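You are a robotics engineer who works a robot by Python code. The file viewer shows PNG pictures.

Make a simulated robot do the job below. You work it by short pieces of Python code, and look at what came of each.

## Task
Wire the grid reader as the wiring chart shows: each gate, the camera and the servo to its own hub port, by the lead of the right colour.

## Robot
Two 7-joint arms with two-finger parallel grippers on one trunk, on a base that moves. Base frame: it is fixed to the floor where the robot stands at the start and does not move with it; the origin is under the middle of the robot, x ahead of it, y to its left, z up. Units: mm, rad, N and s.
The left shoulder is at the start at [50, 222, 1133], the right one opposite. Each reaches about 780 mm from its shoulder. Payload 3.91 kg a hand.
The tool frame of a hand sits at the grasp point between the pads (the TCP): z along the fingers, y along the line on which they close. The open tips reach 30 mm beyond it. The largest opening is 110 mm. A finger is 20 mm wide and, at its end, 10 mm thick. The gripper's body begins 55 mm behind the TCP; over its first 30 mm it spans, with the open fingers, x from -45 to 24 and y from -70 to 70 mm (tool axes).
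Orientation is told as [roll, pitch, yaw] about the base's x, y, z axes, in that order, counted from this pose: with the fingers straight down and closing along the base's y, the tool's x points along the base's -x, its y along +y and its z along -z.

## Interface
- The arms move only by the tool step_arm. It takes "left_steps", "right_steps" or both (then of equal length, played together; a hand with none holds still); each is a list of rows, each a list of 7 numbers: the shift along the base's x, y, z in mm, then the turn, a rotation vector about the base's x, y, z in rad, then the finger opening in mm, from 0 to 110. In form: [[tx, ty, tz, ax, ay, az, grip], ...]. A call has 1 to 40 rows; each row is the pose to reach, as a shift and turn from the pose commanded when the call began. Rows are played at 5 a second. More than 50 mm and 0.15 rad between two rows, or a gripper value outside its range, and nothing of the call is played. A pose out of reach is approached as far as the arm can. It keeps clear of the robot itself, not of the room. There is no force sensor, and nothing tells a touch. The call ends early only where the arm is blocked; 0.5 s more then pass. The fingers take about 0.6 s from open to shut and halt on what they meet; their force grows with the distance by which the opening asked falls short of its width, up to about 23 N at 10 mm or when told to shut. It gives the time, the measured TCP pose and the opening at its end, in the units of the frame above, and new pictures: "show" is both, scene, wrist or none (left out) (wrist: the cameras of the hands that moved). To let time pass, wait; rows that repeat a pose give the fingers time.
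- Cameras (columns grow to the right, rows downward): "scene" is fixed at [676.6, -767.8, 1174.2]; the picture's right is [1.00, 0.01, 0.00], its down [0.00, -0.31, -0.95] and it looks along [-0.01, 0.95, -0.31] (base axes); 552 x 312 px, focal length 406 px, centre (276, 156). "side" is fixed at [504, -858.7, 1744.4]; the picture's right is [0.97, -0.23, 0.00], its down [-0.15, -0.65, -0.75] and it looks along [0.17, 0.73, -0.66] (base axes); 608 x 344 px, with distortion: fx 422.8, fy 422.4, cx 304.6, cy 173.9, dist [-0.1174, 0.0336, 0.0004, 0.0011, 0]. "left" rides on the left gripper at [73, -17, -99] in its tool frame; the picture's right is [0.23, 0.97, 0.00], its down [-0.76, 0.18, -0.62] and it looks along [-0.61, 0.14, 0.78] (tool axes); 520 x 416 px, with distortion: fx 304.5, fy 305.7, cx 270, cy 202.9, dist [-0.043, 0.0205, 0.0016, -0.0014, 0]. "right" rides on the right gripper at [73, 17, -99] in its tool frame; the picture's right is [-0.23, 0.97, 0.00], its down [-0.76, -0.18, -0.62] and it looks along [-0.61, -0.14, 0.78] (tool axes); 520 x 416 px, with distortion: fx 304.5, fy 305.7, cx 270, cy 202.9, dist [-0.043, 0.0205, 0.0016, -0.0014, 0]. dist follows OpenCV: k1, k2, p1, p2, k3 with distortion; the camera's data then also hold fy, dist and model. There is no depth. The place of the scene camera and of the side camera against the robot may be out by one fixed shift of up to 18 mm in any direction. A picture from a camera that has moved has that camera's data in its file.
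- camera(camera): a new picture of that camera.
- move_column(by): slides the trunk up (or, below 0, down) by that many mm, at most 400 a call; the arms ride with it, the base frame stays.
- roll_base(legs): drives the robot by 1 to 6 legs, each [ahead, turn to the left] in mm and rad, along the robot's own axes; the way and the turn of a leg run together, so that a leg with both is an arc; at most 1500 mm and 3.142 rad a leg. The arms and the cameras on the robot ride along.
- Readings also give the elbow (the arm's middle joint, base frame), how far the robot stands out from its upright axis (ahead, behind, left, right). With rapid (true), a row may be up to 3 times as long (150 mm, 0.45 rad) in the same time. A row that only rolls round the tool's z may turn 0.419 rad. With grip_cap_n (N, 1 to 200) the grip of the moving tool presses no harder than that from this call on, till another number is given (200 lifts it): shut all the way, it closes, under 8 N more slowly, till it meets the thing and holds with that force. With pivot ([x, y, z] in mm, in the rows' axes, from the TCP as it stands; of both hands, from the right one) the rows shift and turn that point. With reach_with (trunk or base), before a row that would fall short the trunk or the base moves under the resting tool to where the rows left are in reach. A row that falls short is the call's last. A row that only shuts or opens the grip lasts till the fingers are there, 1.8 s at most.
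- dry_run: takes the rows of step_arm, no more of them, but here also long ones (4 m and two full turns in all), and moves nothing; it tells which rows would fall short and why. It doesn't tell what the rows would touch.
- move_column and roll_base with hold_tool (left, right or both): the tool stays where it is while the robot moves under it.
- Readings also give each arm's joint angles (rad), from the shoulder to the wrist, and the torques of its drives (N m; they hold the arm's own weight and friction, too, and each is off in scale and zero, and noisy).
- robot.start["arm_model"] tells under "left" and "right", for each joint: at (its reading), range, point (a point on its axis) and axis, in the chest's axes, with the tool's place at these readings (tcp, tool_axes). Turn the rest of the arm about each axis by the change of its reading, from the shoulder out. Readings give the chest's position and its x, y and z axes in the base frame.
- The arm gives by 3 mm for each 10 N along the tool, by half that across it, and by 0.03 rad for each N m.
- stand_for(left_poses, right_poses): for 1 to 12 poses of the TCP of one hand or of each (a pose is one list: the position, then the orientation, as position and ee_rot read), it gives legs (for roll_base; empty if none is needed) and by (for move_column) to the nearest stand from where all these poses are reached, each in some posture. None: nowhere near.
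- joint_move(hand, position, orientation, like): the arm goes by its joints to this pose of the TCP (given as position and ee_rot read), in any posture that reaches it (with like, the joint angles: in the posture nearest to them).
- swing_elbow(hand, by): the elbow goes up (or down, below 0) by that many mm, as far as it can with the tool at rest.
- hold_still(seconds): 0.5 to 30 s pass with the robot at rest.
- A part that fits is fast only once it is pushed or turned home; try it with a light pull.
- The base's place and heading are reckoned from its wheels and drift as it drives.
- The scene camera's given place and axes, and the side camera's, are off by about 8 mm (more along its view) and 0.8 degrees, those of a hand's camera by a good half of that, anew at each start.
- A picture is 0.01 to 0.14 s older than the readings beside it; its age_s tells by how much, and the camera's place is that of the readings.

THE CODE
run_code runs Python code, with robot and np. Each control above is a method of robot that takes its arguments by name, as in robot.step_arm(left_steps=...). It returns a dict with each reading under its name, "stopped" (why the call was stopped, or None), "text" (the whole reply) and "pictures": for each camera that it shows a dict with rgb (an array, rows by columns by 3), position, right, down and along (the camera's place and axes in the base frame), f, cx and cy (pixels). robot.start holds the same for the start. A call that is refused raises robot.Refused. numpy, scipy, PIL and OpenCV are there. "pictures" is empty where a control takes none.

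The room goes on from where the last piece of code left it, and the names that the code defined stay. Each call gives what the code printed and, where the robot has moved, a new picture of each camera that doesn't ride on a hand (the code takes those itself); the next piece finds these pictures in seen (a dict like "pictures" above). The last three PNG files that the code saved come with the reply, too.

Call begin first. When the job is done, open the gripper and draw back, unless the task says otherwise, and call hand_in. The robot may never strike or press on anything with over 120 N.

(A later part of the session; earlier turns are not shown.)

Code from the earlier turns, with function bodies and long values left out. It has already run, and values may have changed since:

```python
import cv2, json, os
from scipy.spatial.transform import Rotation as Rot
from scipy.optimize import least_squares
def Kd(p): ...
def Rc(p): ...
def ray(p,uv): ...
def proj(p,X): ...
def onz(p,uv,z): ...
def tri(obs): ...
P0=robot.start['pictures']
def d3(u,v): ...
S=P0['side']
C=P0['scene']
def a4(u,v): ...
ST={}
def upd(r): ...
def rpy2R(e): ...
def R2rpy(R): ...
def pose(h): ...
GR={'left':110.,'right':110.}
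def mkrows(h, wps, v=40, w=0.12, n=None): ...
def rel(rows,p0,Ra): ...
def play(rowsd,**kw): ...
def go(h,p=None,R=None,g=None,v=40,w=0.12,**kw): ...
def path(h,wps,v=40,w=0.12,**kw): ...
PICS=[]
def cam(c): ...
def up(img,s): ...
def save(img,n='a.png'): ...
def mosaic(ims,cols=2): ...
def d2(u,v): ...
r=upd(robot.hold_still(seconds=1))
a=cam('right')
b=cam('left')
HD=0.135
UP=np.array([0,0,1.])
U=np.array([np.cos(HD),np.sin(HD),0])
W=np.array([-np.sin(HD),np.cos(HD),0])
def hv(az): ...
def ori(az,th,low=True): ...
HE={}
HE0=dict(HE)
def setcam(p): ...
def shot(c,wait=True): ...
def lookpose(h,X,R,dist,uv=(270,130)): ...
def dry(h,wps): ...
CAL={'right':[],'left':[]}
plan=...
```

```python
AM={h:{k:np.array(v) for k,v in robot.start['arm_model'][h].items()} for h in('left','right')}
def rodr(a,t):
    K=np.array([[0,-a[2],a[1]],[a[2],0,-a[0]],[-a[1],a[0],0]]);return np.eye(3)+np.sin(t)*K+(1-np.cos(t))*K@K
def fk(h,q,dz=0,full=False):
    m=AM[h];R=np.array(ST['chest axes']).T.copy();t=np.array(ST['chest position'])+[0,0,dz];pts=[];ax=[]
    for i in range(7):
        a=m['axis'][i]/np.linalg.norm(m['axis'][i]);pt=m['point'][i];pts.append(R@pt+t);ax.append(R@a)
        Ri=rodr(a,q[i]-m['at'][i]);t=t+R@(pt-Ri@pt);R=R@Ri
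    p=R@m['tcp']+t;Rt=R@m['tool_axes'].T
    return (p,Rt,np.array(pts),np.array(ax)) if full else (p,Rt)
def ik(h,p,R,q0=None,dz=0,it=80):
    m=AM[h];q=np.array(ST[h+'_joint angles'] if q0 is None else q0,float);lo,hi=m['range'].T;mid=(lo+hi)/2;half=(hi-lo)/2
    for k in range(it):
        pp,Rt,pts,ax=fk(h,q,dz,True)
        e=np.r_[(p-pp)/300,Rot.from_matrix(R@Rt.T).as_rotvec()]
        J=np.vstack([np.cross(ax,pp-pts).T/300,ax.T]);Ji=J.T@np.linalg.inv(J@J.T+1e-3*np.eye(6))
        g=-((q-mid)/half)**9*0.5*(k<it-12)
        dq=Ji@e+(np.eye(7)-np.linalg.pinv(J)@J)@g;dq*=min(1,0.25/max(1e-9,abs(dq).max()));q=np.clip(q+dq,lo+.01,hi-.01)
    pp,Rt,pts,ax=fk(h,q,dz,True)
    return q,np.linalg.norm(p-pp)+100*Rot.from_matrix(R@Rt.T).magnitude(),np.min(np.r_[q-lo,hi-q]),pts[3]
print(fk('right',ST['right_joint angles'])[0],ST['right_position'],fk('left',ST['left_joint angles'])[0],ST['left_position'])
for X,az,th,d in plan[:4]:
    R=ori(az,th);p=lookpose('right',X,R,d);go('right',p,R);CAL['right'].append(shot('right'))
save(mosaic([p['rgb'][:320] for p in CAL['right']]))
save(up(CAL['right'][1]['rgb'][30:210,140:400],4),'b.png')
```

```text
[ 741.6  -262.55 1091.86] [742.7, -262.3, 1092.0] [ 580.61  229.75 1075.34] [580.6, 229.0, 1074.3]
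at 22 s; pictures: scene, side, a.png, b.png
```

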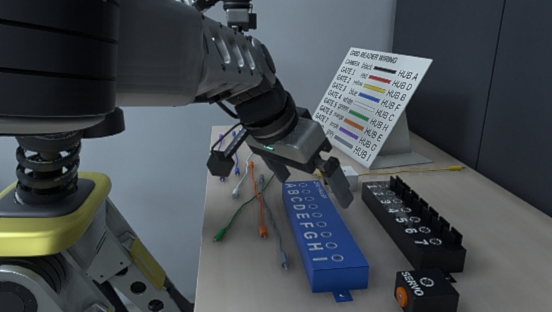

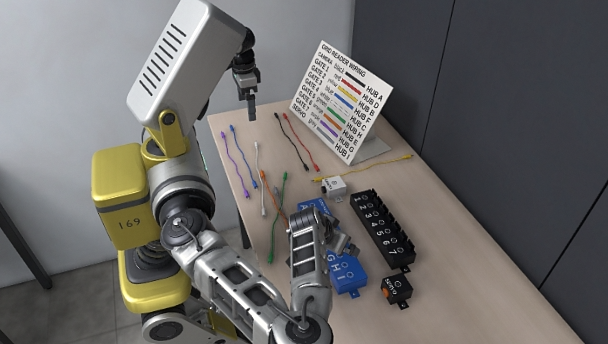

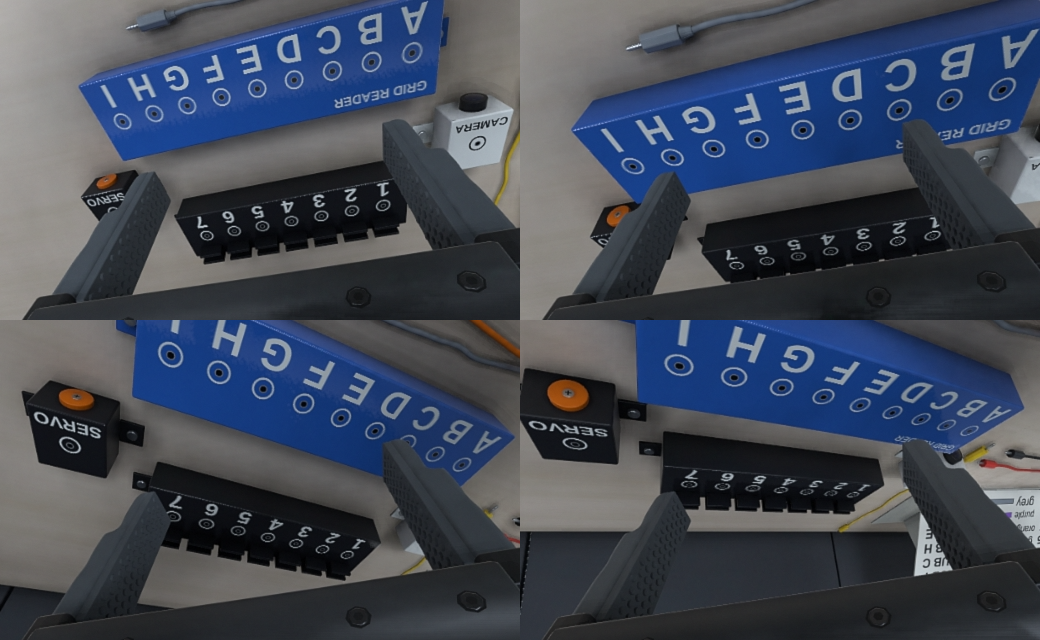

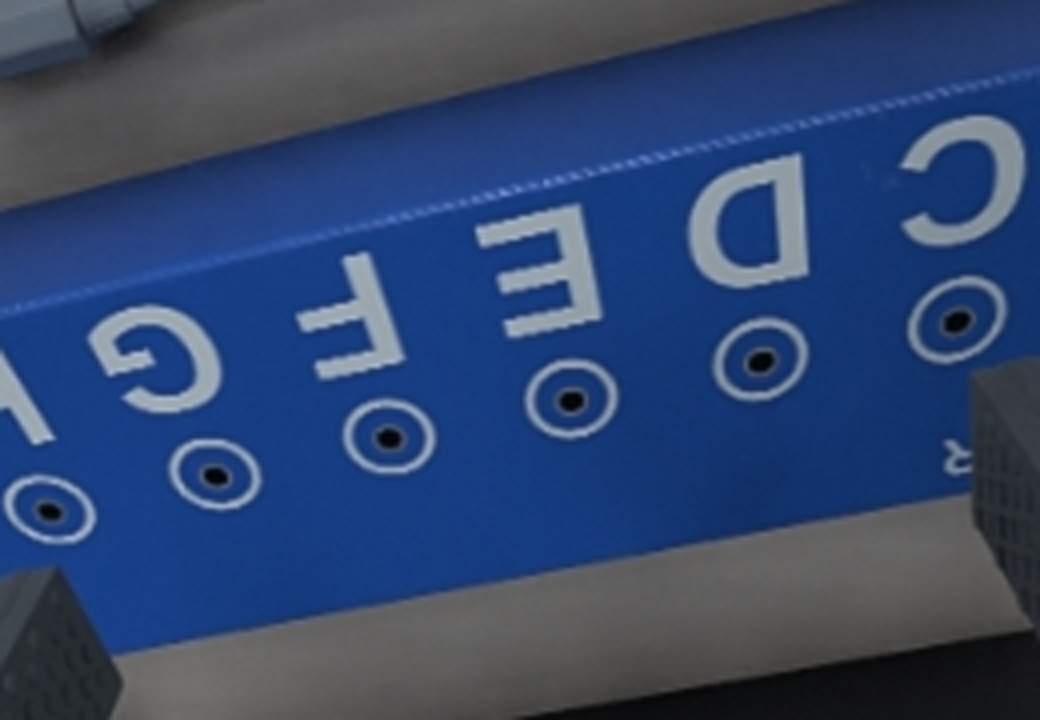

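```python
def rect(p,X,half=20,s=5,e1=None,e2=None):
    e1=np.array([1.,0,0]) if e1 is None else e1;e2=np.array([0,1.,0]) if e2 is None else e2
    hx,hy=(half,half) if np.isscalar(half) else half
    gx=np.arange(-int(hx*s),int(hx*s)+1)/s;gy=np.arange(-int(hy*s),int(hy*s)+1)/s
    A,B=np.meshgrid(gx,gy);P=np.array(X)+A[...,None]*e1+B[...,None]*e2
    uv=fproj(p,P.reshape(-1,3)).reshape(*A.shape,2).astype(np.float32)
    return cv2.remap(p['rgb'],uv[...,0],uv[...,1],cv2.INTER_CUBIC)
def fproj(p,X):
    K,d=Kd(p);Xc=(np.atleast_2d(X)-p['position'])@Rc(p);z=np.maximum(Xc[:,2],1e-3);x=np.clip(Xc[:,0]/z,-3,3);y=np.clip(Xc[:,1]/z,-3,3);r2=x*x+y*y
    k=1+d[0]*r2+d[1]*r2*r2
    return np.c_[K[0,0]*(x*k+2*d[2]*x*y+d[3]*(r2+2*x*x))+K[0,2],K[1,1]*(y*k+d[2]*(r2+2*y*y)+2*d[3]*x*y)+K[1,2]]
g=np.arange(-50,51)/5;rr=np.hypot(*np.meshgrid(g,g))
TPL=np.exp(-((rr-7.5)/0.9)**2).astype(np.float32);TM=((rr<10)&(rr>4.5)).astype(np.float32)
def ring(p,X,name,srch=12):
    im=rect(p,X,10+srch)[...,0].astype(np.float32)
    if name=='cam': im=255-im
    c=np.nan_to_num(cv2.matchTemplate(im,TPL,cv2.TM_CCOEFF_NORMED,mask=TM),posinf=0,neginf=0)
    j,i=np.unravel_index(c.argmax(),c.shape)
    if min(i,j)<1 or max(i,j)>=c.shape[0]-1:return None,0,None
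    di=(c[j,i-1]-c[j,i+1])/(2*(c[j,i-1]-2*c[j,i]+c[j,i+1]));dj=(c[j-1,i]-c[j+1,i])/(2*(c[j-1,i]-2*c[j,i]+c[j+1,i]))
    Y=np.array(X)+[(i+di)/5-srch,(j+dj)/5-srch,0]
    return fproj(p,Y)[0],float(c[j,i]),Y
p=CAL['right'][0]
A_,I_=onz(p,(413,52),839),onz(p,(123,121),839);G1,G7=onz(p,(384,205),839),onz(p,(206,235),839)
SK={n:A_+(I_-A_)*i/8 for i,n in enumerate('ABCDEFGHI')};SK.update({str(i+1):G1+(G7-G1)*i/6 for i in range(7)})
SK['cam']=onz(p,(477,143),839);SK['servo']=onz(CAL['right'][2],(70,125),839)
print(SK)
plan=[([850,-250,839],250,20,230),([860,-120,839],255,0,230),([860,-150,839],180,20,220),([830,20,839],200,15,230),([800,-150,839],160,0,260)]
for X,az,th,d in plan:
    R=ori(az,th);p=lookpose('right',X,R,d);t=dry('right',[(p,R)]);print(p,t)
    if t.startswith('every'): go('right',p,R);CAL['right'].append(shot('right'))
save(mosaic([p['rgb'][:320] for p in CAL['right'][4:]]))
```

```text
{'A': array([729.74,  -7.33, 839.  ]), 'B': array([734.21, -40.12, 839.  ]), 'C': array([738.68, -72.92, 839.  ]), 'D': array([ 743.15, -105.71,  839.  ]), 'E': array([ 747.63, -138.5 ,  839.  ]), 'F': array([ 752.1, -171.3,  839. ]), 'G': array([ 756.57, -204.09,  839.  ]), 'H': array([ 761.04, -236.88,  839.  ]), 'I': array([ 765.51, -269.68,  839.  ]), '1': array([892.24, -10.17, 839.  ]), '2': array([896.85, -45.91, 839.  ]), '3': array([901.47, -81.64, 839.  ]), '4': array([ 906.09, -117.38,  839.  ]), '5': array([ 910.7 , -153.11,  839.  ]), '6': array([ 915.32, -188.85,  839.  ]), '7': array([ 919.94, -224.58,  839.  ]), 'cam': array([820.32,  72.99, 839.  ]), 'servo': array([ 875.24, -321.4 ,  839.  ])}
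[ 832.62 -305.78  934.03] right hand would fall short: row 1 (row 1: joint 7 at its end (1 is at the shoulder); short by 79.0 mm and 0.384 rad; another posture of the arm reaches the last pose; with reach_with the robot looks for a place from which the rows are in reach)
[ 852.1  -141.36  948.21] right hand would fall short: row 1 (row 1: joint 7 at its end (1 is at the shoulder); short by 69.0 mm and 0.384 rad; another posture of the arm reaches the last pose; with reach_with the robot looks for a place from which the rows are in reach)
[ 808.69 -152.76  926.94] every row is in reach
[783.63   1.42 938.74] every row is in reach
[ 767.9  -134.81  975.36] every row is in reach
at 28 s; pictures: scene, side, a.png
```

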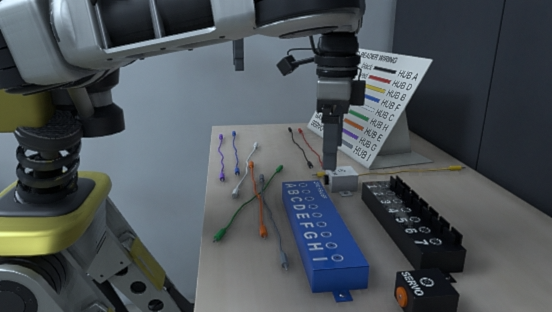

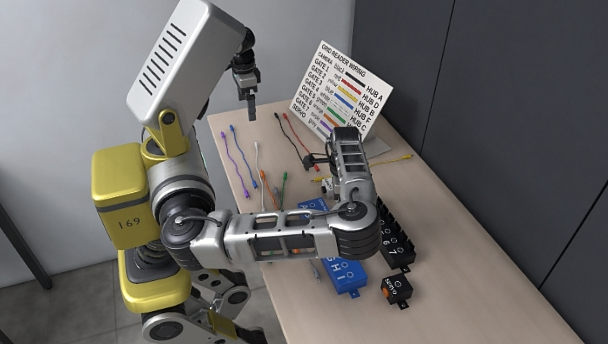

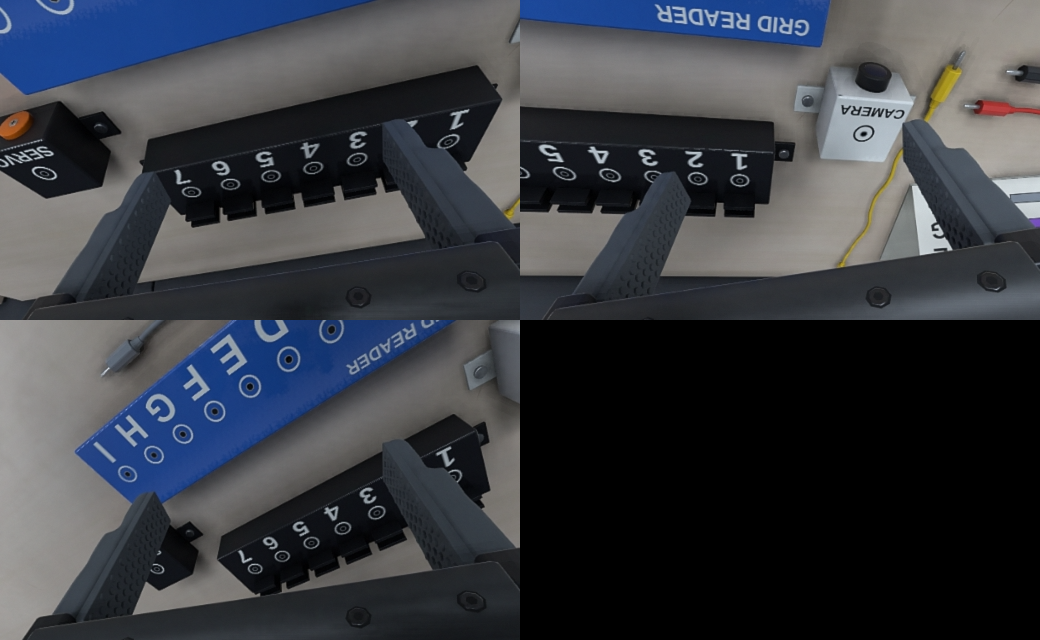

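```python
def calplan(h,plan):
    for X,R,d in plan:
        p=lookpose(h,X,R,d);t=dry(h,[(p,R)]);print(p,t[:150])
        if t.startswith('every'): go(h,p,R);CAL[h].append(shot(h))
calplan('right',[([800,-200,839],ori(115,-10),260),([800,-180,839],ori(270,25,False),270),([800,-180,839],ori(235,35,False),260)])
path('right',[([760,-330,1080],ori(150,0),None),([700,-420,1080],ori(180,0),None)])
calplan('left',[([790,-60,839],ori(180,0),290),([760,-80,839],ori(160,15),230),([830,-50,839],ori(150,30),260),([850,-100,839],ori(190,20),230),([800,-100,839],ori(225,0),260),([800,-120,839],ori(90,20,False),270),([800,-100,839],ori(125,35,False),260)])
save(mosaic([p['rgb'][:300:1] for p in CAL['right'][7:]+CAL['left']],3))
```

```text
[ 801.13 -186.92  979.3 ] every row is in reach
[ 812.45 -204.9   987.16] every row is in reach
[ 784.28 -228.01  970.55] every row is in reach
[ 744.5   -77.61 1002.27] every row is in reach
[710.   -74.73 938.46] every row is in reach
[735.77 -20.5  939.4 ] every row is in reach
[ 795.98 -123.02  933.73] every row is in reach
[ 785.49 -132.94  975.14] every row is in reach
[ 807.56 -105.99  988.82] every row is in reach
[772.63 -58.   970.59] every row is in reach
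at 55 s; pictures: scene, side, a.png
```

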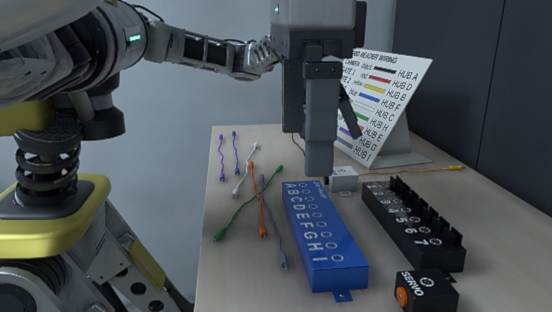

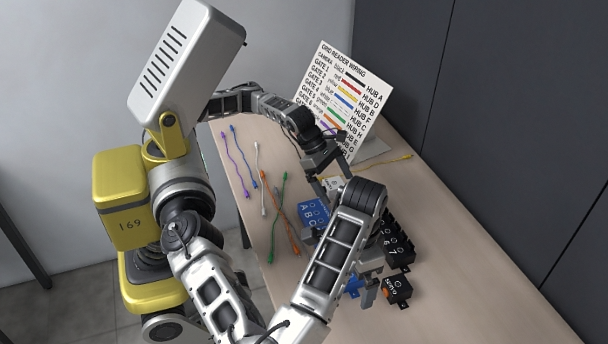

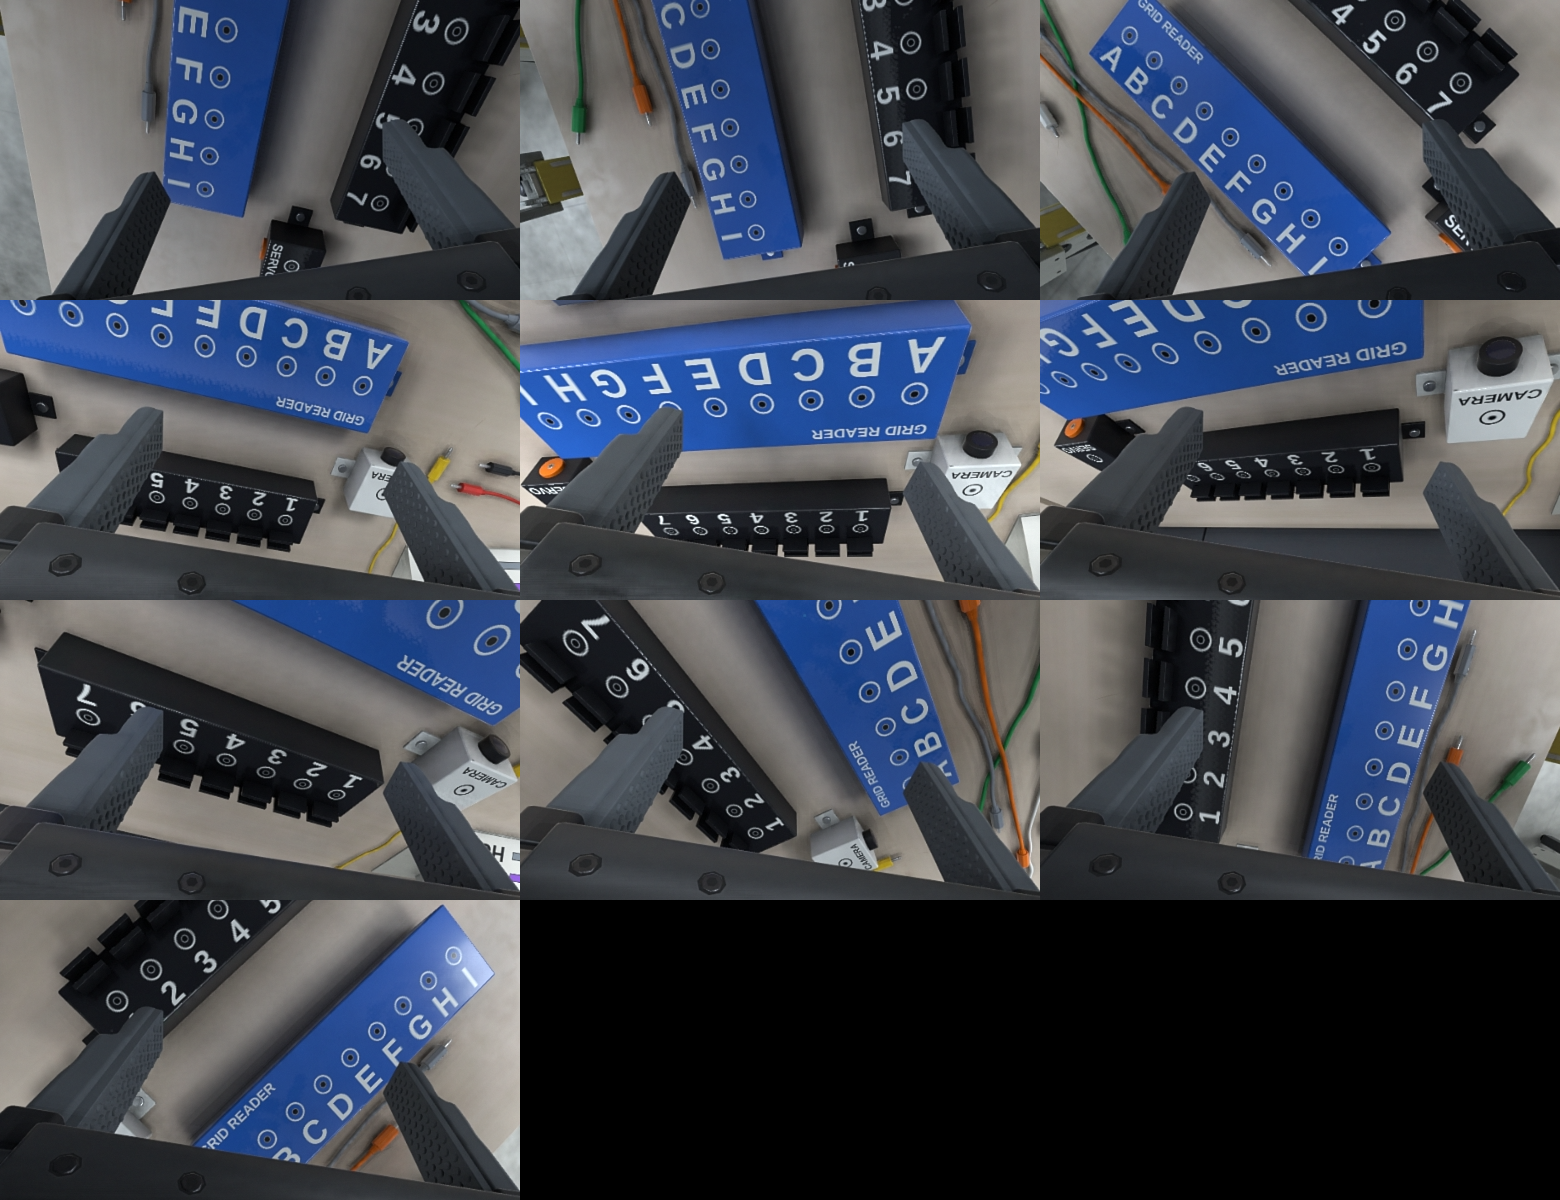

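```python
def getobs(pics,srch,thr=0.75):
    O=[]
    for p in pics:
        setcam(p)
        for n,X in SK.items():
            uv=fproj(p,X)[0]
            if not(12<uv[0]<508 and 12<uv[1]<300):continue
            d=X-p['position']
            if -d[2]/np.linalg.norm(d)<0.4:continue
            u,c,Y=ring(p,X,n,srch)
            if c>thr:O.append((p,n,u,c))
    return O
NM=list(SK)
def BA(O,sp=0.4,sr=0.0015):
    pics=list({p['id']:p for p,_,_,_ in O}.values());ix={p['id']:i for i,p in enumerate(pics)}
    grp={p['id']:[(NM.index(n),u) for q,n,u,c in O if q is p] for p in pics}
    def unpack(x):
        he={h:(HE0[h][0]+x[6*i:6*i+3],HE0[h][1]@Rot.from_rotvec(x[6*i+3:6*i+6]/300).as_matrix()) for i,h in enumerate(('right','left'))}
        return he,x[12:66].reshape(18,3),x[66:].reshape(-1,6)
    def res(x):
        he,X,D=unpack(x);r=[]
        for p in pics:
            d=D[ix[p['id']]];t,Rr=he[p['name']];Rt=Rot.from_rotvec(d[3:]*sr).as_matrix()@p['tR']
            M=Rt@Rr;q=dict(p,position=p['tp']+d[:3]*sp+Rt@t,right=M[:,0],down=M[:,1],along=M[:,2])
            g=grp[p['id']];r.append(((fproj(q,X[[a for a,b in g]])-[b for a,b in g])/0.2).ravel())
        return np.r_[np.concatenate(r),D.ravel(),x[:12]/8]
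    x0=np.r_[np.zeros(12),np.concatenate([SK[n] for n in NM]),np.zeros(6*len(pics))]
    s=least_squares(res,x0,loss='soft_l1',max_nfev=30);he,X,D=unpack(s.x)
    print('n',len(O),'rms px',np.sqrt(np.mean(s.fun[:2*len(O)]**2))*0.2,'he',s.x[:12])
    return he,dict(zip(NM,X)),D*[sp,sp,sp,sr*1e3,sr*1e3,sr*1e3]
O=getobs(CAL['right']+CAL['left'],12);he,sk,D=BA(O);HE.update(he);SK.update(sk)
O=getobs(CAL['right']+CAL['left'],4,0.8);he,sk,D=BA(O);HE.update(he);SK.update(sk)
print(D)
for n in NM:print(n,SK[n],sum(1 for o in O if o[1]==n))
```

```text
n 189 rms px 0.03557205904096469 he [ 3.4   4.03  0.3  -0.79 -2.8   0.66 -4.6  -4.31  1.76  1.35 -1.98  0.97]
n 182 rms px 0.03431065401304146 he [ 3.41  4.03  0.28 -0.79 -2.8   0.67 -4.55 -4.31  1.77  1.29 -2.    0.97]
[[-0.03  0.58  0.42  1.17 -0.75 -0.27]
 [ 0.87 -0.94 -0.15 -1.38  0.17 -0.12]
 [-0.36 -0.44 -0.12  0.1   0.57  0.79]
 [ 0.12  0.62 -0.18  0.17  0.16  0.01]
 [-0.4  -0.77  0.34 -1.99  0.08  0.24]
 [-0.05 -0.17  0.32  0.14 -0.08 -1.34]
 [ 0.02  0.14 -0.1   0.42  0.1   0.85]
 [ 0.26  0.18 -0.61 -0.08 -0.44 -0.2 ]
 [-0.13 -0.43 -0.64 -0.63  0.63  0.28]
 [ 0.16 -0.04  0.54  0.5  -0.47 -0.89]
 [-0.16  0.08  0.22  0.19 -0.46 -0.49]
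 [ 0.04 -1.27 -0.33 -0.37 -0.35  0.02]
 [-0.67  0.02  0.08 -0.5   0.75 -0.14]
 [ 0.56  0.72 -0.52  0.11  0.5  -0.38]
 [ 0.06  0.5  -0.08  0.48 -0.07  1.39]
 [-0.54 -0.02  0.34 -0.22  0.99 -0.  ]
 [ 0.41  0.2   0.22  0.23 -0.84 -0.45]]
A [727.31  -6.7  839.84] 7
B [731.53 -39.55 839.87] 12
C [735.76 -72.23 839.91] 10
D [ 740.01 -105.05  839.94] 13
E [ 744.25 -137.79  839.98] 14
F [ 748.48 -170.59  840.03] 12
G [ 752.7  -203.3   840.09] 13
H [ 756.91 -235.9   840.12] 12
I [ 761.13 -268.69  840.19] 10
1 [889.34 -11.04 839.67] 12
2 [893.88 -46.46 839.68] 10
3 [898.45 -81.84 839.72] 10
4 [ 903.01 -117.39  839.74] 12
5 [ 907.51 -152.76  839.84] 11
6 [ 911.97 -188.15  840.  ] 8
7 [ 916.56 -223.49  839.94] 7
cam [817.73  73.49 839.76] 5
servo [ 868.87 -323.18  840.15] 4
at 55 s; pictures: none, as the robot has not moved
```

```python
def pnp(p,srch=4,thr=0.8,verbose=False):
    # refine a hand picture's pose on the rings
    O=getobs([p],srch,thr)
    if len(O)<2: p['nr']=len(O);return p
    X=np.array([SK[n] for _,n,_,_ in O]);uv=np.array([u for _,_,u,_ in O]);t,Rr=HE[p['name']]
    def mk(d):
        Rt=Rot.from_rotvec(d[3:]*0.0012).as_matrix()@p['tR'];M=Rt@Rr;tp=p['tp']+d[:3]*0.6
        return dict(position=tp+Rt@t,right=M[:,0],down=M[:,1],along=M[:,2],tp2=tp,tR2=Rt)
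    s=least_squares(lambda d:np.r_[((fproj(dict(p,**mk(d)),X)-uv)/0.1).ravel(),d],np.zeros(6),loss='soft_l1')
    p.update(mk(s.x));p['nr']=len(O)
    if verbose:print(p['name'],'rings',[n for _,n,_,_ in O],'d',s.x[:3]*.6,'rms',round(np.sqrt(np.mean(s.fun[:-6]**2))*.1,2))
    return p
def grid(im,s,step=10,c0=(0,0)):
    im=im.copy();H,Wd=im.shape[:2];cx,cy=Wd//2,H//2
    for k in range(-100,101):
        x=int(round(cx+k*step*s));y=int(round(cy+k*step*s))
        if 0<=x<Wd: cv2.line(im,(x,0),(x,6),(255,255,0),1);cv2.putText(im,str(int(k*step+c0[0])),(x-8,18),0,0.35,(255,255,0),1)
        if 0<=y<H: cv2.line(im,(0,y),(6,y),(255,255,0),1);cv2.putText(im,str(int(k*step+c0[1])),(8,y+3),0,0.35,(255,255,0),1)
    return im
p=pnp(CAL['right'][1],verbose=True)
X=onz(p,(140,40),806.5);print(X)
a=grid(rect(p,X,(40,20),8,W,U),8,5)
p=pnp(CAL['right'][8],verbose=True);X=onz(p,(120,97),806.5);print(X)
b=grid(rect(p,X,(40,20),8,W,U),8,5)
save(mosaic([a,b]),'b.png')
path('left',[([700,60,1060],ori(150,10,False),None),([660,100,1060],ori(240,0),None),([660,130,1075],ori(180,0),None)])
go('left',[690,230,1075],ori(190,35));c1=shot('left')
go('left',[660,150,1080],ori(180,-15));c2=shot('left')
save(mosaic([up(c1['rgb'][:300][::-1,::-1],2),up(c2['rgb'][:300],2)],1))
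```

```text
right rings ['A', 'B', 'C', 'D', 'E', 'F', 'G', 'H', 'I', '1', '2', '3', '4', '5', '6'] d [ 0.9  -0.95 -0.15] rms 0.04
[ 687.28 -225.09  806.5 ]
right rings ['D', 'E', 'F', 'G', 'H', 'I', '4', '5'] d [-0.1  -0.54 -0.74] rms 0.03
[ 650.14 -132.28  806.5 ]
at 66 s; pictures: scene, side, b.png, a.png
```

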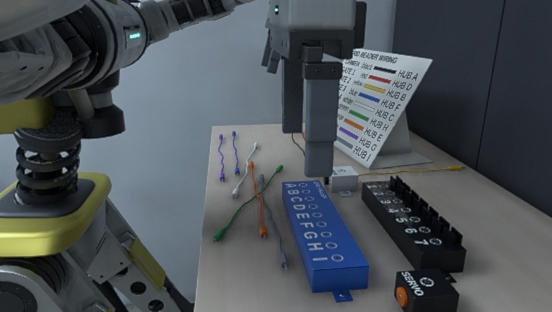

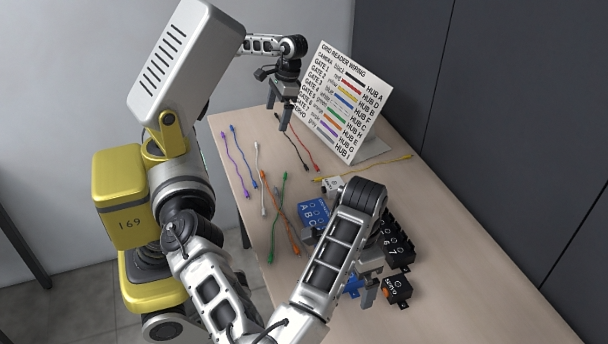

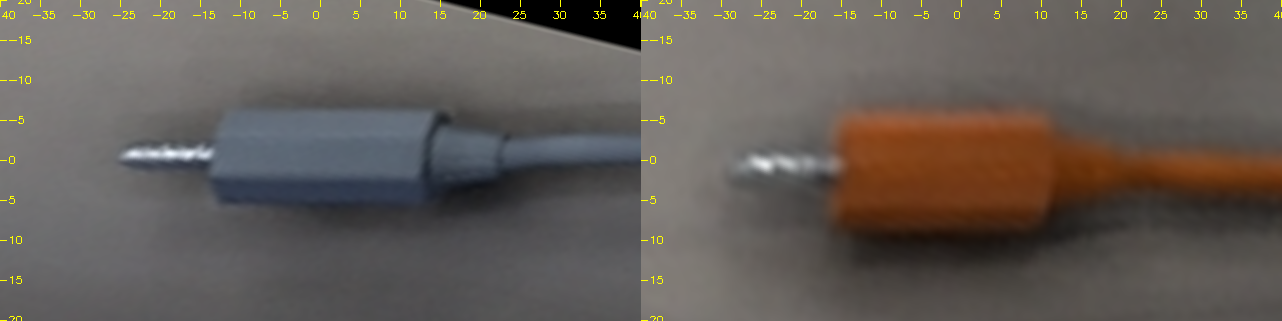

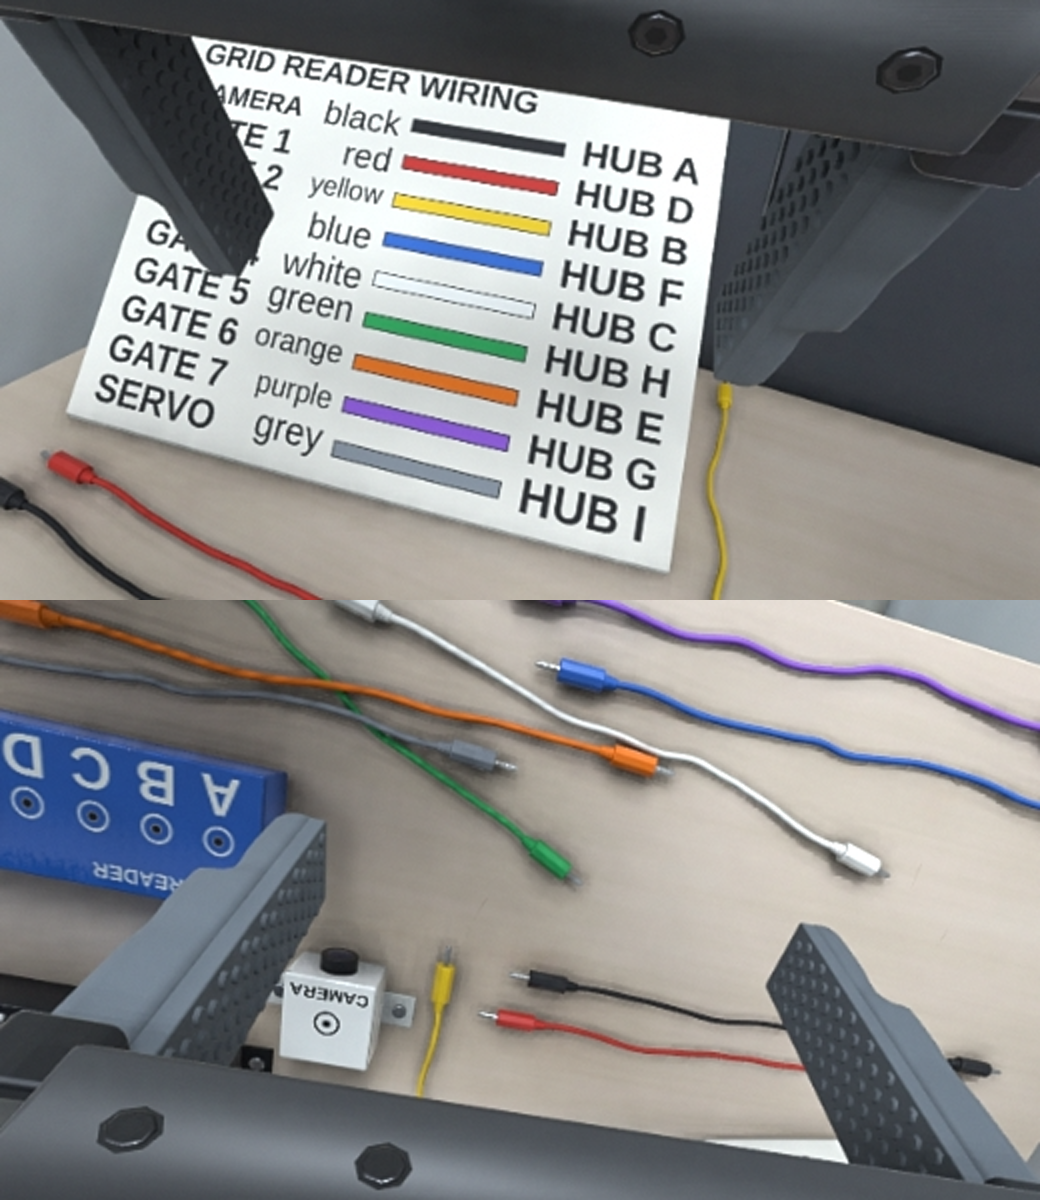

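```python
def f2(u,v): return np.array([519-((u+.5)/2-.5),299-((v+.5)/2-.5)])
print('chart BL,BR',onz(c1,f2(68,414),802),onz(c1,f2(670,571),802))
print('BL',tri([(c1,f2(68,414)),(S,d3(868,325)),(C,a4(468,388))]),'TR',tri([(c1,f2(729,119)),(S,d3(1181,263)),(C,a4(971,120))]))
print('yellow far',onz(c1,f2(725,395),806))
X=np.array([700,120,806.])
def topv(p,X,half,s,step=50): return grid(rect(p,X,half,s,np.array([0,-1.,0]),np.array([-1.,0,0])),s,step,(-X[1],-X[0]))
ims=[topv(c2,X,(400,200),1.4),topv(P0['left'],X,(400,200),1.4)]
save(mosaic(ims,1))
```

```text
chart BL,BR [776.88 581.55 802.  ] [905.82 178.26 802.  ]
BL (array([764.71, 532.43, 841.19]), [9.8, 1.7, 2.6]) TR (array([1043.82,  221.25, 1072.97]), [10.4, 1.9, 7.5])
yellow far [1118.95  178.28  806.  ]
at 66 s; pictures: a.png
```

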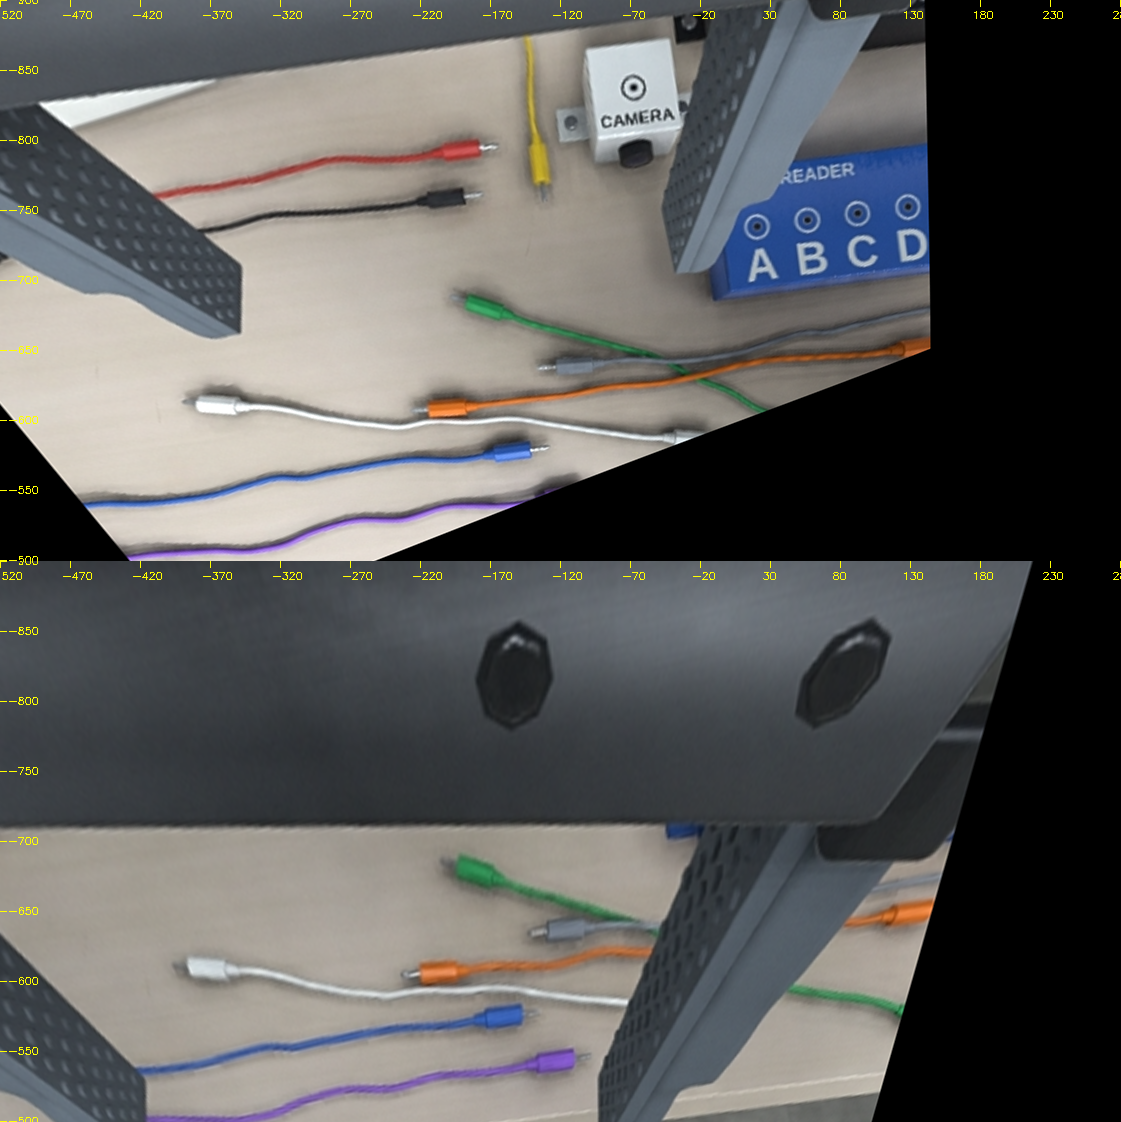

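```python
def inspose(n,az,th,low=True,up_=15,s=20):
    R=ori(az,th,low);return SK[n]+UP*up_-R[:,2]*s,R
qR=np.array([2.0,0.8,-1.7,1.7,-1.2,1.5,-2.1]);qRf=qR+[0,0,0,0,np.pi,-3.0,np.pi];qL=np.array([1.7,0.9,-1.27,1.98,-1.3,1.7,-2.0])
for dz in(0,100):
  print('dz',dz)
  for n in['cam','1','4','7','servo']:
    for az in(235,255):
        q,e,m,el=ik('right',*inspose(n,az,45),qRf,dz);print('R',n,az,q,round(e,1),round(m,2),el.round())
  for n in'AEI':
    for az in(160,180):
        q,e,m,el=ik('left',*inspose(n,az,50),qL,dz);print('L',n,az,q,round(e,1),round(m,2),el.round())
a=pnp(CAL['right'][8]);b=pnp(CAL['right'][4]);c=pnp(CAL['left'][6])
save(mosaic([up(a['rgb'][0:130,360:490],4),up(b['rgb'][120:250,220:350],4),up(c['rgb'][20:150,50:180],4)],3))
```

```text
dz 0
R cam 235 [ 1.23  0.25 -1.57  1.55  0.87 -0.76  0.53] 0.0 0.65 [ 698. -341. 1036.]
R cam 255 [ 1.22  0.25 -1.51  1.39  1.43 -0.71 -0.26] 0.0 0.65 [ 697. -342. 1035.]
R 1 235 [ 1.24  0.44 -1.53  1.46  1.2  -0.66  0.12] 0.0 0.84 [ 692. -398. 1045.]
R 1 255 [ 1.18  0.38 -1.35  1.23  1.67 -0.84 -0.68] 0.0 0.78 [ 689. -382. 1028.]
R 4 235 [ 1.22  0.72 -1.49  1.56  1.44 -0.64 -0.19] 0.0 0.96 [ 661. -474. 1054.]
R 4 255 [ 1.11  0.62 -1.24  1.31  1.78 -0.94 -0.89] 0.0 1.02 [ 664. -450. 1026.]
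R 7 235 [ 1.14  0.93 -1.38  1.52  1.75 -0.7  -0.61] 0.0 1.0 [ 622. -526. 1057.]
R 7 255 [ 1.02  0.78 -1.07  1.23  1.87 -1.11 -1.13] 0.0 0.9 [ 637. -493. 1024.]
R servo 235 [ 1.01  1.24 -1.29  1.65  1.96 -0.71 -0.88] 0.0 0.86 [ 553. -584. 1076.]
R servo 255 [ 0.87  1.06 -0.98  1.39  2.01 -1.15 -1.28] 0.0 0.85 [ 577. -557. 1039.]
L A 160 [ 1.53  0.53 -2.16  2.32 -2.85  1.29 -1.27] 28.9 0.01 [ 601.  287. 1113.]
L A 180 [ 1.72  0.17 -2.28  2.23 -2.62  1.52 -0.76] 0.0 0.24 [ 645.  189. 1163.]
L E 160 [ 1.68 -0.05 -2.18  2.01 -2.64  1.31 -1.01] 0.0 0.22 [ 655.  123. 1155.]
L E 180 [ 1.62 -0.2  -2.1   1.85 -2.42  1.56 -0.86] 0.0 0.2 [ 653.   79. 1137.]
L I 160 [ 1.45 -0.35 -1.96  1.52 -2.58  1.34 -1.3 ] 0.0 0.05 [ 641.   33. 1092.]
L I 180 [ 1.27 -0.39 -1.86  1.29 -2.62  1.64 -1.24] 67.0 0.01 [ 627.   20. 1050.]
dz 100
R cam 235 [ 1.02  0.19 -1.59  1.33  0.74 -0.59  0.45] 0.0 0.59 [ 671. -326. 1079.]
R cam 255 [ 1.03  0.17 -1.52  1.16  1.45 -0.59 -0.5 ] 0.0 0.57 [ 673. -321. 1082.]
R 1 235 [ 1.06  0.35 -1.54  1.24  1.19 -0.49 -0.04] 0.0 0.75 [ 675. -375. 1094.]
R 1 255 [ 0.99  0.27 -1.3   0.98  1.69 -0.76 -0.95] 0.0 0.67 [ 670. -351. 1078.]
R 4 235 [ 1.04  0.62 -1.51  1.34  1.48 -0.48 -0.4 ] 0.0 1.02 [ 654. -450. 1105.]
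R 4 255 [ 0.92  0.49 -1.18  1.06  1.77 -0.88 -1.13] 0.0 0.9 [ 652. -419. 1077.]
R 7 235 [ 0.9   0.8  -1.28  1.3   1.77 -0.61 -0.85] 0.0 1.09 [ 618. -500. 1101.]
R 7 255 [ 0.85  0.63 -0.99  0.98  1.83 -1.06 -1.37] 0.0 0.94 [ 632. -458. 1077.]
R servo 235 [ 0.66  1.06 -1.07  1.44  1.93 -0.66 -1.09] 0.0 0.93 [ 555. -559. 1113.]
R servo 255 [ 0.67  0.89 -0.87  1.16  1.93 -1.11 -1.48] 0.0 0.89 [ 579. -526. 1085.]
L A 160 [ 1.52  0.23 -2.53  2.09 -2.85  1.25 -0.83] 80.9 0.01 [ 639.  211. 1203.]
L A 180 [ 1.47  0.08 -2.44  1.99 -2.82  1.47 -0.67] 0.0 0.04 [ 648.  165. 1188.]
L E 160 [ 1.44 -0.13 -2.35  1.78 -2.85  1.25 -0.91] 0.0 0.02 [ 651.  103. 1182.]
L E 180 [ 1.34 -0.23 -2.25  1.62 -2.64  1.49 -0.84] 0.0 0.17 [ 642.   70. 1156.]
L I 160 [ 1.2  -0.39 -2.13  1.28 -2.77  1.21 -1.24] 2.3 0.01 [ 619.   21. 1126.]
L I 180 [ 0.99 -0.39 -1.97  1.04 -2.84  1.48 -1.24] 87.1 0.01 [ 592.   16. 1080.]
at 66 s; pictures: a.png
```

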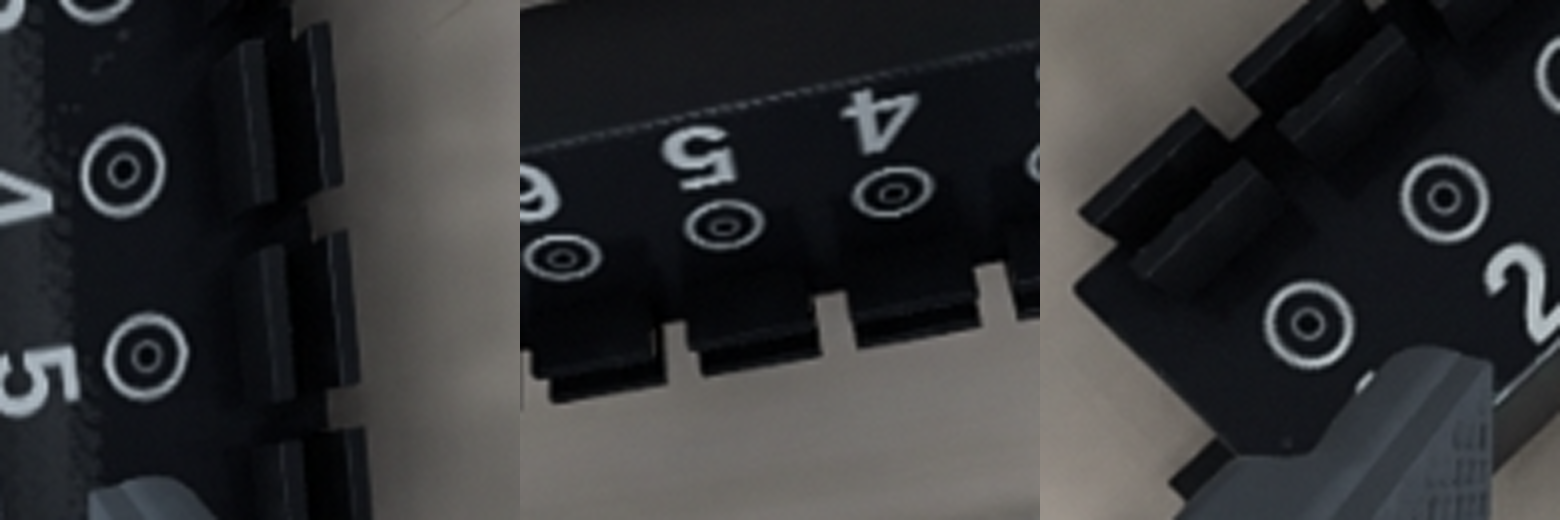

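```python
def follow(h,wps,q0,dz=0):
    q,e,m,el=ik(h,*wps[0],q0,dz,120);out=[(q,e,m,el)]
    for (pa,Ra),(pb,Rb) in zip(wps[:-1],wps[1:]):
        rv=Rot.from_matrix(Rb@Ra.T).as_rotvec();mm=9;ee=0
        for t in np.linspace(0,1,9)[1:]:
            q,e,m,el=ik(h,np.array(pa)*(1-t)+np.array(pb)*t,Rot.from_rotvec(rv*t).as_matrix()@Ra,q,dz,30);mm=min(m,mm);ee=max(e,ee)
        out.append((q,ee,mm,el))
    for q,e,m,el in out:print('  ',q,round(e,1),round(m,2),el.round())
qLf=qL+[0,0,0,0,np.pi,-3.4,np.pi]
for nm,q0 in(('normal',qL),('flip',qLf)):
    print(nm)
    follow('left',[(np.array([546,135,822.]),ori(90,40,False)),(np.array([620,150,1150.]),ori(90,40,False)),(np.array([740,0,1250.]),ori(160,50)),inspose('E',170,50),inspose('I',155,50),inspose('A',180,50)],q0)
print('right')
follow('right',[(np.array([780,-60,1030.]),ori(245,45)),inspose('1',245,45),inspose('7',245,45)],qRf)
print(ST['left_joint angles'],ST['right_joint angles'])
```

```text
normal
   [ 0.71  1.55 -1.43  2.29 -1.35  0.63 -1.2 ] 0.0 0.22 [ 337.  413. 1115.]
   [ 1.51  1.34 -0.89  2.07 -0.8   1.57 -0.62] 0.0 0.12 [ 404.  411. 1141.]
   [ 2.29  0.64 -1.47  2.   -1.59  1.38 -2.01] 0.0 0.41 [ 522.  300. 1301.]
   [ 1.66 -0.13 -2.14  1.94 -2.52  1.44 -0.92] 0.0 0.27 [ 655.   99. 1149.]
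   [ 1.48 -0.32 -1.98  1.57 -2.59  1.26 -1.32] 0.0 0.09 [ 645.   44. 1099.]
   [ 1.72  0.17 -2.28  2.23 -2.62  1.52 -0.76] 0.0 0.14 [ 645.  189. 1164.]
flip
   [ 0.71  1.55 -1.43  2.29  1.79 -0.63  1.94] 0.0 0.22 [ 337.  413. 1115.]
   [ 1.58  1.35 -0.97  2.07  2.35 -1.55  2.51] 0.0 0.12 [ 401.  411. 1146.]
   [ 2.28  0.63 -1.46  2.    1.54 -1.39  1.13] 0.0 0.42 [ 524.  300. 1299.]
   [ 1.34  0.02 -1.9   1.94  0.39 -1.62  1.89] 0.0 0.27 [ 645.  142. 1058.]
   [ 0.98 -0.21 -1.59  1.56  0.14 -1.44  1.33] 0.0 0.19 [603.  67. 972.]
   [ 0.94  0.46 -1.59  2.23  0.06 -1.77  1.6 ] 0.0 0.24 [562. 260. 971.]
right
   [ 1.53  0.7  -1.42  1.99  1.46 -0.93  0.19] 0.0 0.52 [ 678. -468. 1127.]
   [ 1.15  0.42 -1.36  1.36  1.42 -0.77 -0.33] 0.0 0.58 [ 685. -392. 1024.]
   [ 0.94  0.83 -1.02  1.39  1.73 -0.98 -0.88] 0.0 0.89 [ 621. -507. 1017.]
[1.906, 0.909, -1.553, 1.881, -1.054, 1.906, -2.075] [2.14, 1.429, -1.681, 2.087, -1.262, 1.922, -2.433]
at 66 s; pictures: none, as the robot has not moved
```

```python
def boxpts(x,y,z,n=3): return np.array(np.meshgrid(np.linspace(*x,n),np.linspace(*y,n+2),np.linspace(*z,n))).reshape(3,-1).T
def handpts(h,g):
    s=1 if h=='right' else -1
    return {'tip':np.vstack([boxpts((-10,10),(k*g/2,k*(g/2+10)),(5,30)) for k in(1,-1)]),
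      'fing':np.vstack([boxpts((-10,10),(k*g/2,k*(g/2+18)),(-55,5)) for k in(1,-1)]),
      'body':np.vstack([boxpts((-45,24),(-70,70),(-85,-55),5),boxpts((-65,45),(-50,50),(-230,-85),5)]),
      'cam':boxpts((55,105),(s*17-27,s*17+27),(-130,-85))}
uH=(SK['A']-SK['I']);uH[2]=0;wH=uH/np.linalg.norm(uH);uH=np.cross(wH,UP)
BOX={'hub':(SK['E'],(-42,38),(-160,160),840),'gate':(SK['4'],(-32,36),(-130,130),840),'fin':(SK['4'],(18,36),(-125,125),857),'cam':(SK['cam'],(-50,24),(-30,30),840),'servo':(SK['servo'],(-40,24),(-30,30),840)}
CH0=np.array([906,178,800.]);ce=np.array([777,582,800.])-CH0;ce/=np.linalg.norm(ce);cn=np.cross(ce,UP);cu=cn*0.47+UP*0.883;cN=np.cross(cu,ce)
def clear(P):
    d={'table':np.where((P@U>520),P[:,2]-800,999).min()}
    for n,(c,ur,wr,zt) in BOX.items():
        a=(P-c)@uH;b=(P-c)@wH
        q=np.c_[np.maximum(ur[0]-a,a-ur[1]),np.maximum(wr[0]-b,b-wr[1]),P[:,2]-zt]
        d[n]=(np.linalg.norm(np.maximum(q,0),axis=1)+np.minimum(q.max(1),0)).min()
    a=(P-CH0)@ce;b=(P-CH0)@cu;c=(P-CH0)@cN
    q=np.c_[np.maximum(-a,a-425),np.maximum(-b,b-320),np.abs(c)-3];d['chart']=(np.linalg.norm(np.maximum(q,0),axis=1)+np.minimum(q.max(1),0)).min()
    return d
def chk(h,p,R,g,lim=15):
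    o=[]
    for k,P in handpts(h,g).items():
        for n,v in clear(P@R.T+p).items():
            if v<(lim*3 if n=='chart' else lim):o.append(f'{k}-{n}:{v:.1f}')
    return o
def chkrows(h,rows):
    for p,R,g in rows:
        for k,P in handpts(h,g).items():
            for n,v in clear(P@R.T+p).items():
                if v<(20 if n=='chart' else (-1.5 if k=='tip' else 0)): raise RuntimeError(f'collision {h} {k} {n} {v:.1f} at {p}')
def sp(h,wps,v=40,w=0.12,**kw):
    rows=mkrows(h,wps,v,w);chkrows(h,rows)
    t=robot.dry_run(**{h+'_steps':rel(rows[::max(1,len(rows)//30)][:39]+rows[-1:],*pose(h))})['text']
    if not t.startswith('every'): raise RuntimeError(t)
    return play({h:rows},**kw)
def dvec(d): return np.array([np.cos(np.radians(d)),np.sin(np.radians(d)),0])
print(cN,chk('left',np.array([783,134,831.]),ori(180,0),26))
sp('left',[([783,134,900],ori(180,0),26)])
p=shot('left');X=np.array([783,134,805.5])
save(mosaic([p['rgb'],grid(rect(p,X,40,5),5,10)]))
```

```text
[-0.84 -0.27  0.47] ['tip-table:1.0', 'tip-cam:11.4', 'fing-cam:3.4']
at 68 s; pictures: scene, side, a.png
```

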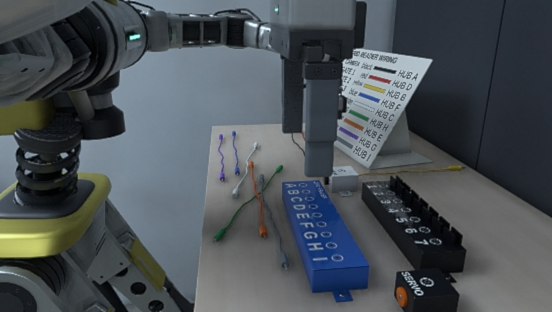

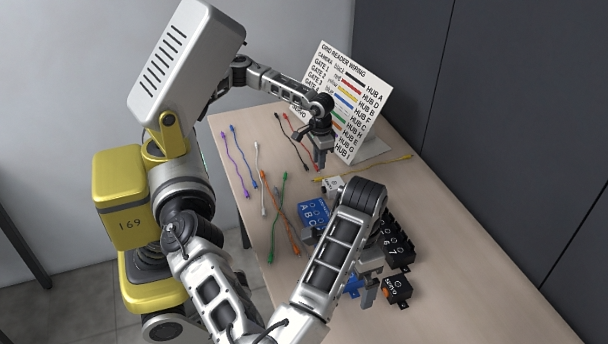

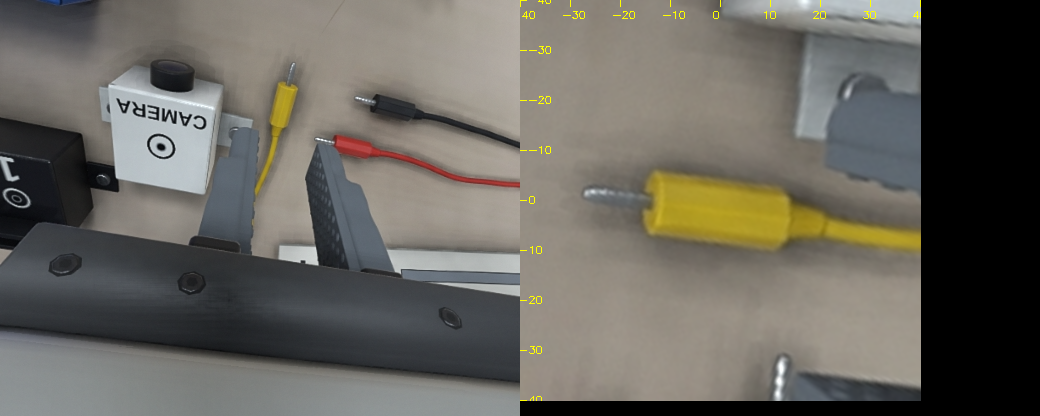

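```python
sp('left',[([783,136,850],None,24)],v=25)
r=sp('left',[([783,136,831.8],None,24)],v=8);print(r['left_position'],r['left_joint torques'])
def grip(h,g,**kw):
    r=upd(robot.step_arm(**{h+'_steps':[[0,0,0,0,0,0,g]]*2},**kw));GR[h]=g;return r[h+'_finger_gap']
print(grip('left',0));a=shot('left')
r=sp('left',[([783,136,860],None,None),([770,140,980],None,None)],v=15);print(r['left_finger_gap'])
b=shot('left');save(mosaic([a['rgb'],b['rgb']]))
```

```text
[781.9, 135.0, 832.5] [12.65, -0.6, 5.53, 0.41, -0.01, 0.0, -0.04]
11.2
11.2
at 74 s; pictures: scene, side, a.png
```

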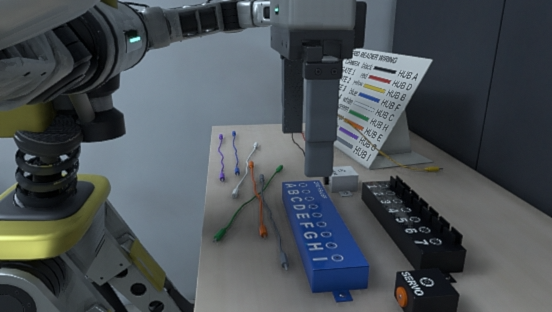

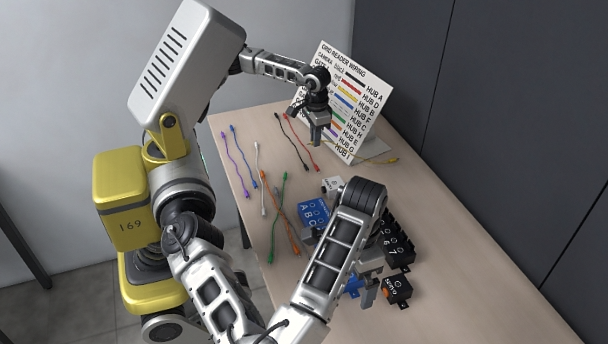

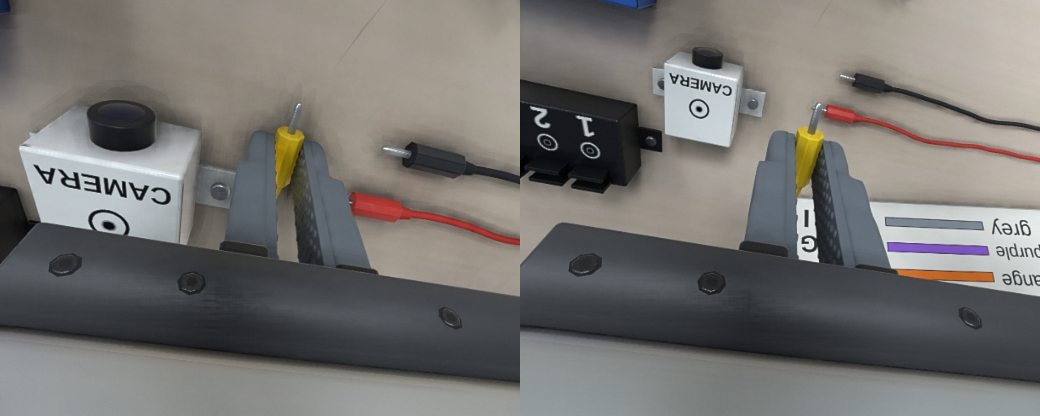

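```python
r=sp('left',[([760,135,1100],None,None)],v=15);a=cam('side')
r=sp('left',[([740,135,1200],None,None)],v=15);b=cam('side')
upd(robot.hold_still(seconds=2));c=cam('side');d=cam('scene')
save(mosaic([up(x['rgb'][0:220,240:440],2) for x in(a,b,c)]+[up(d['rgb'][0:220,270:470],2)],4))
```

```text
at 81 s; pictures: scene, side, a.png
```

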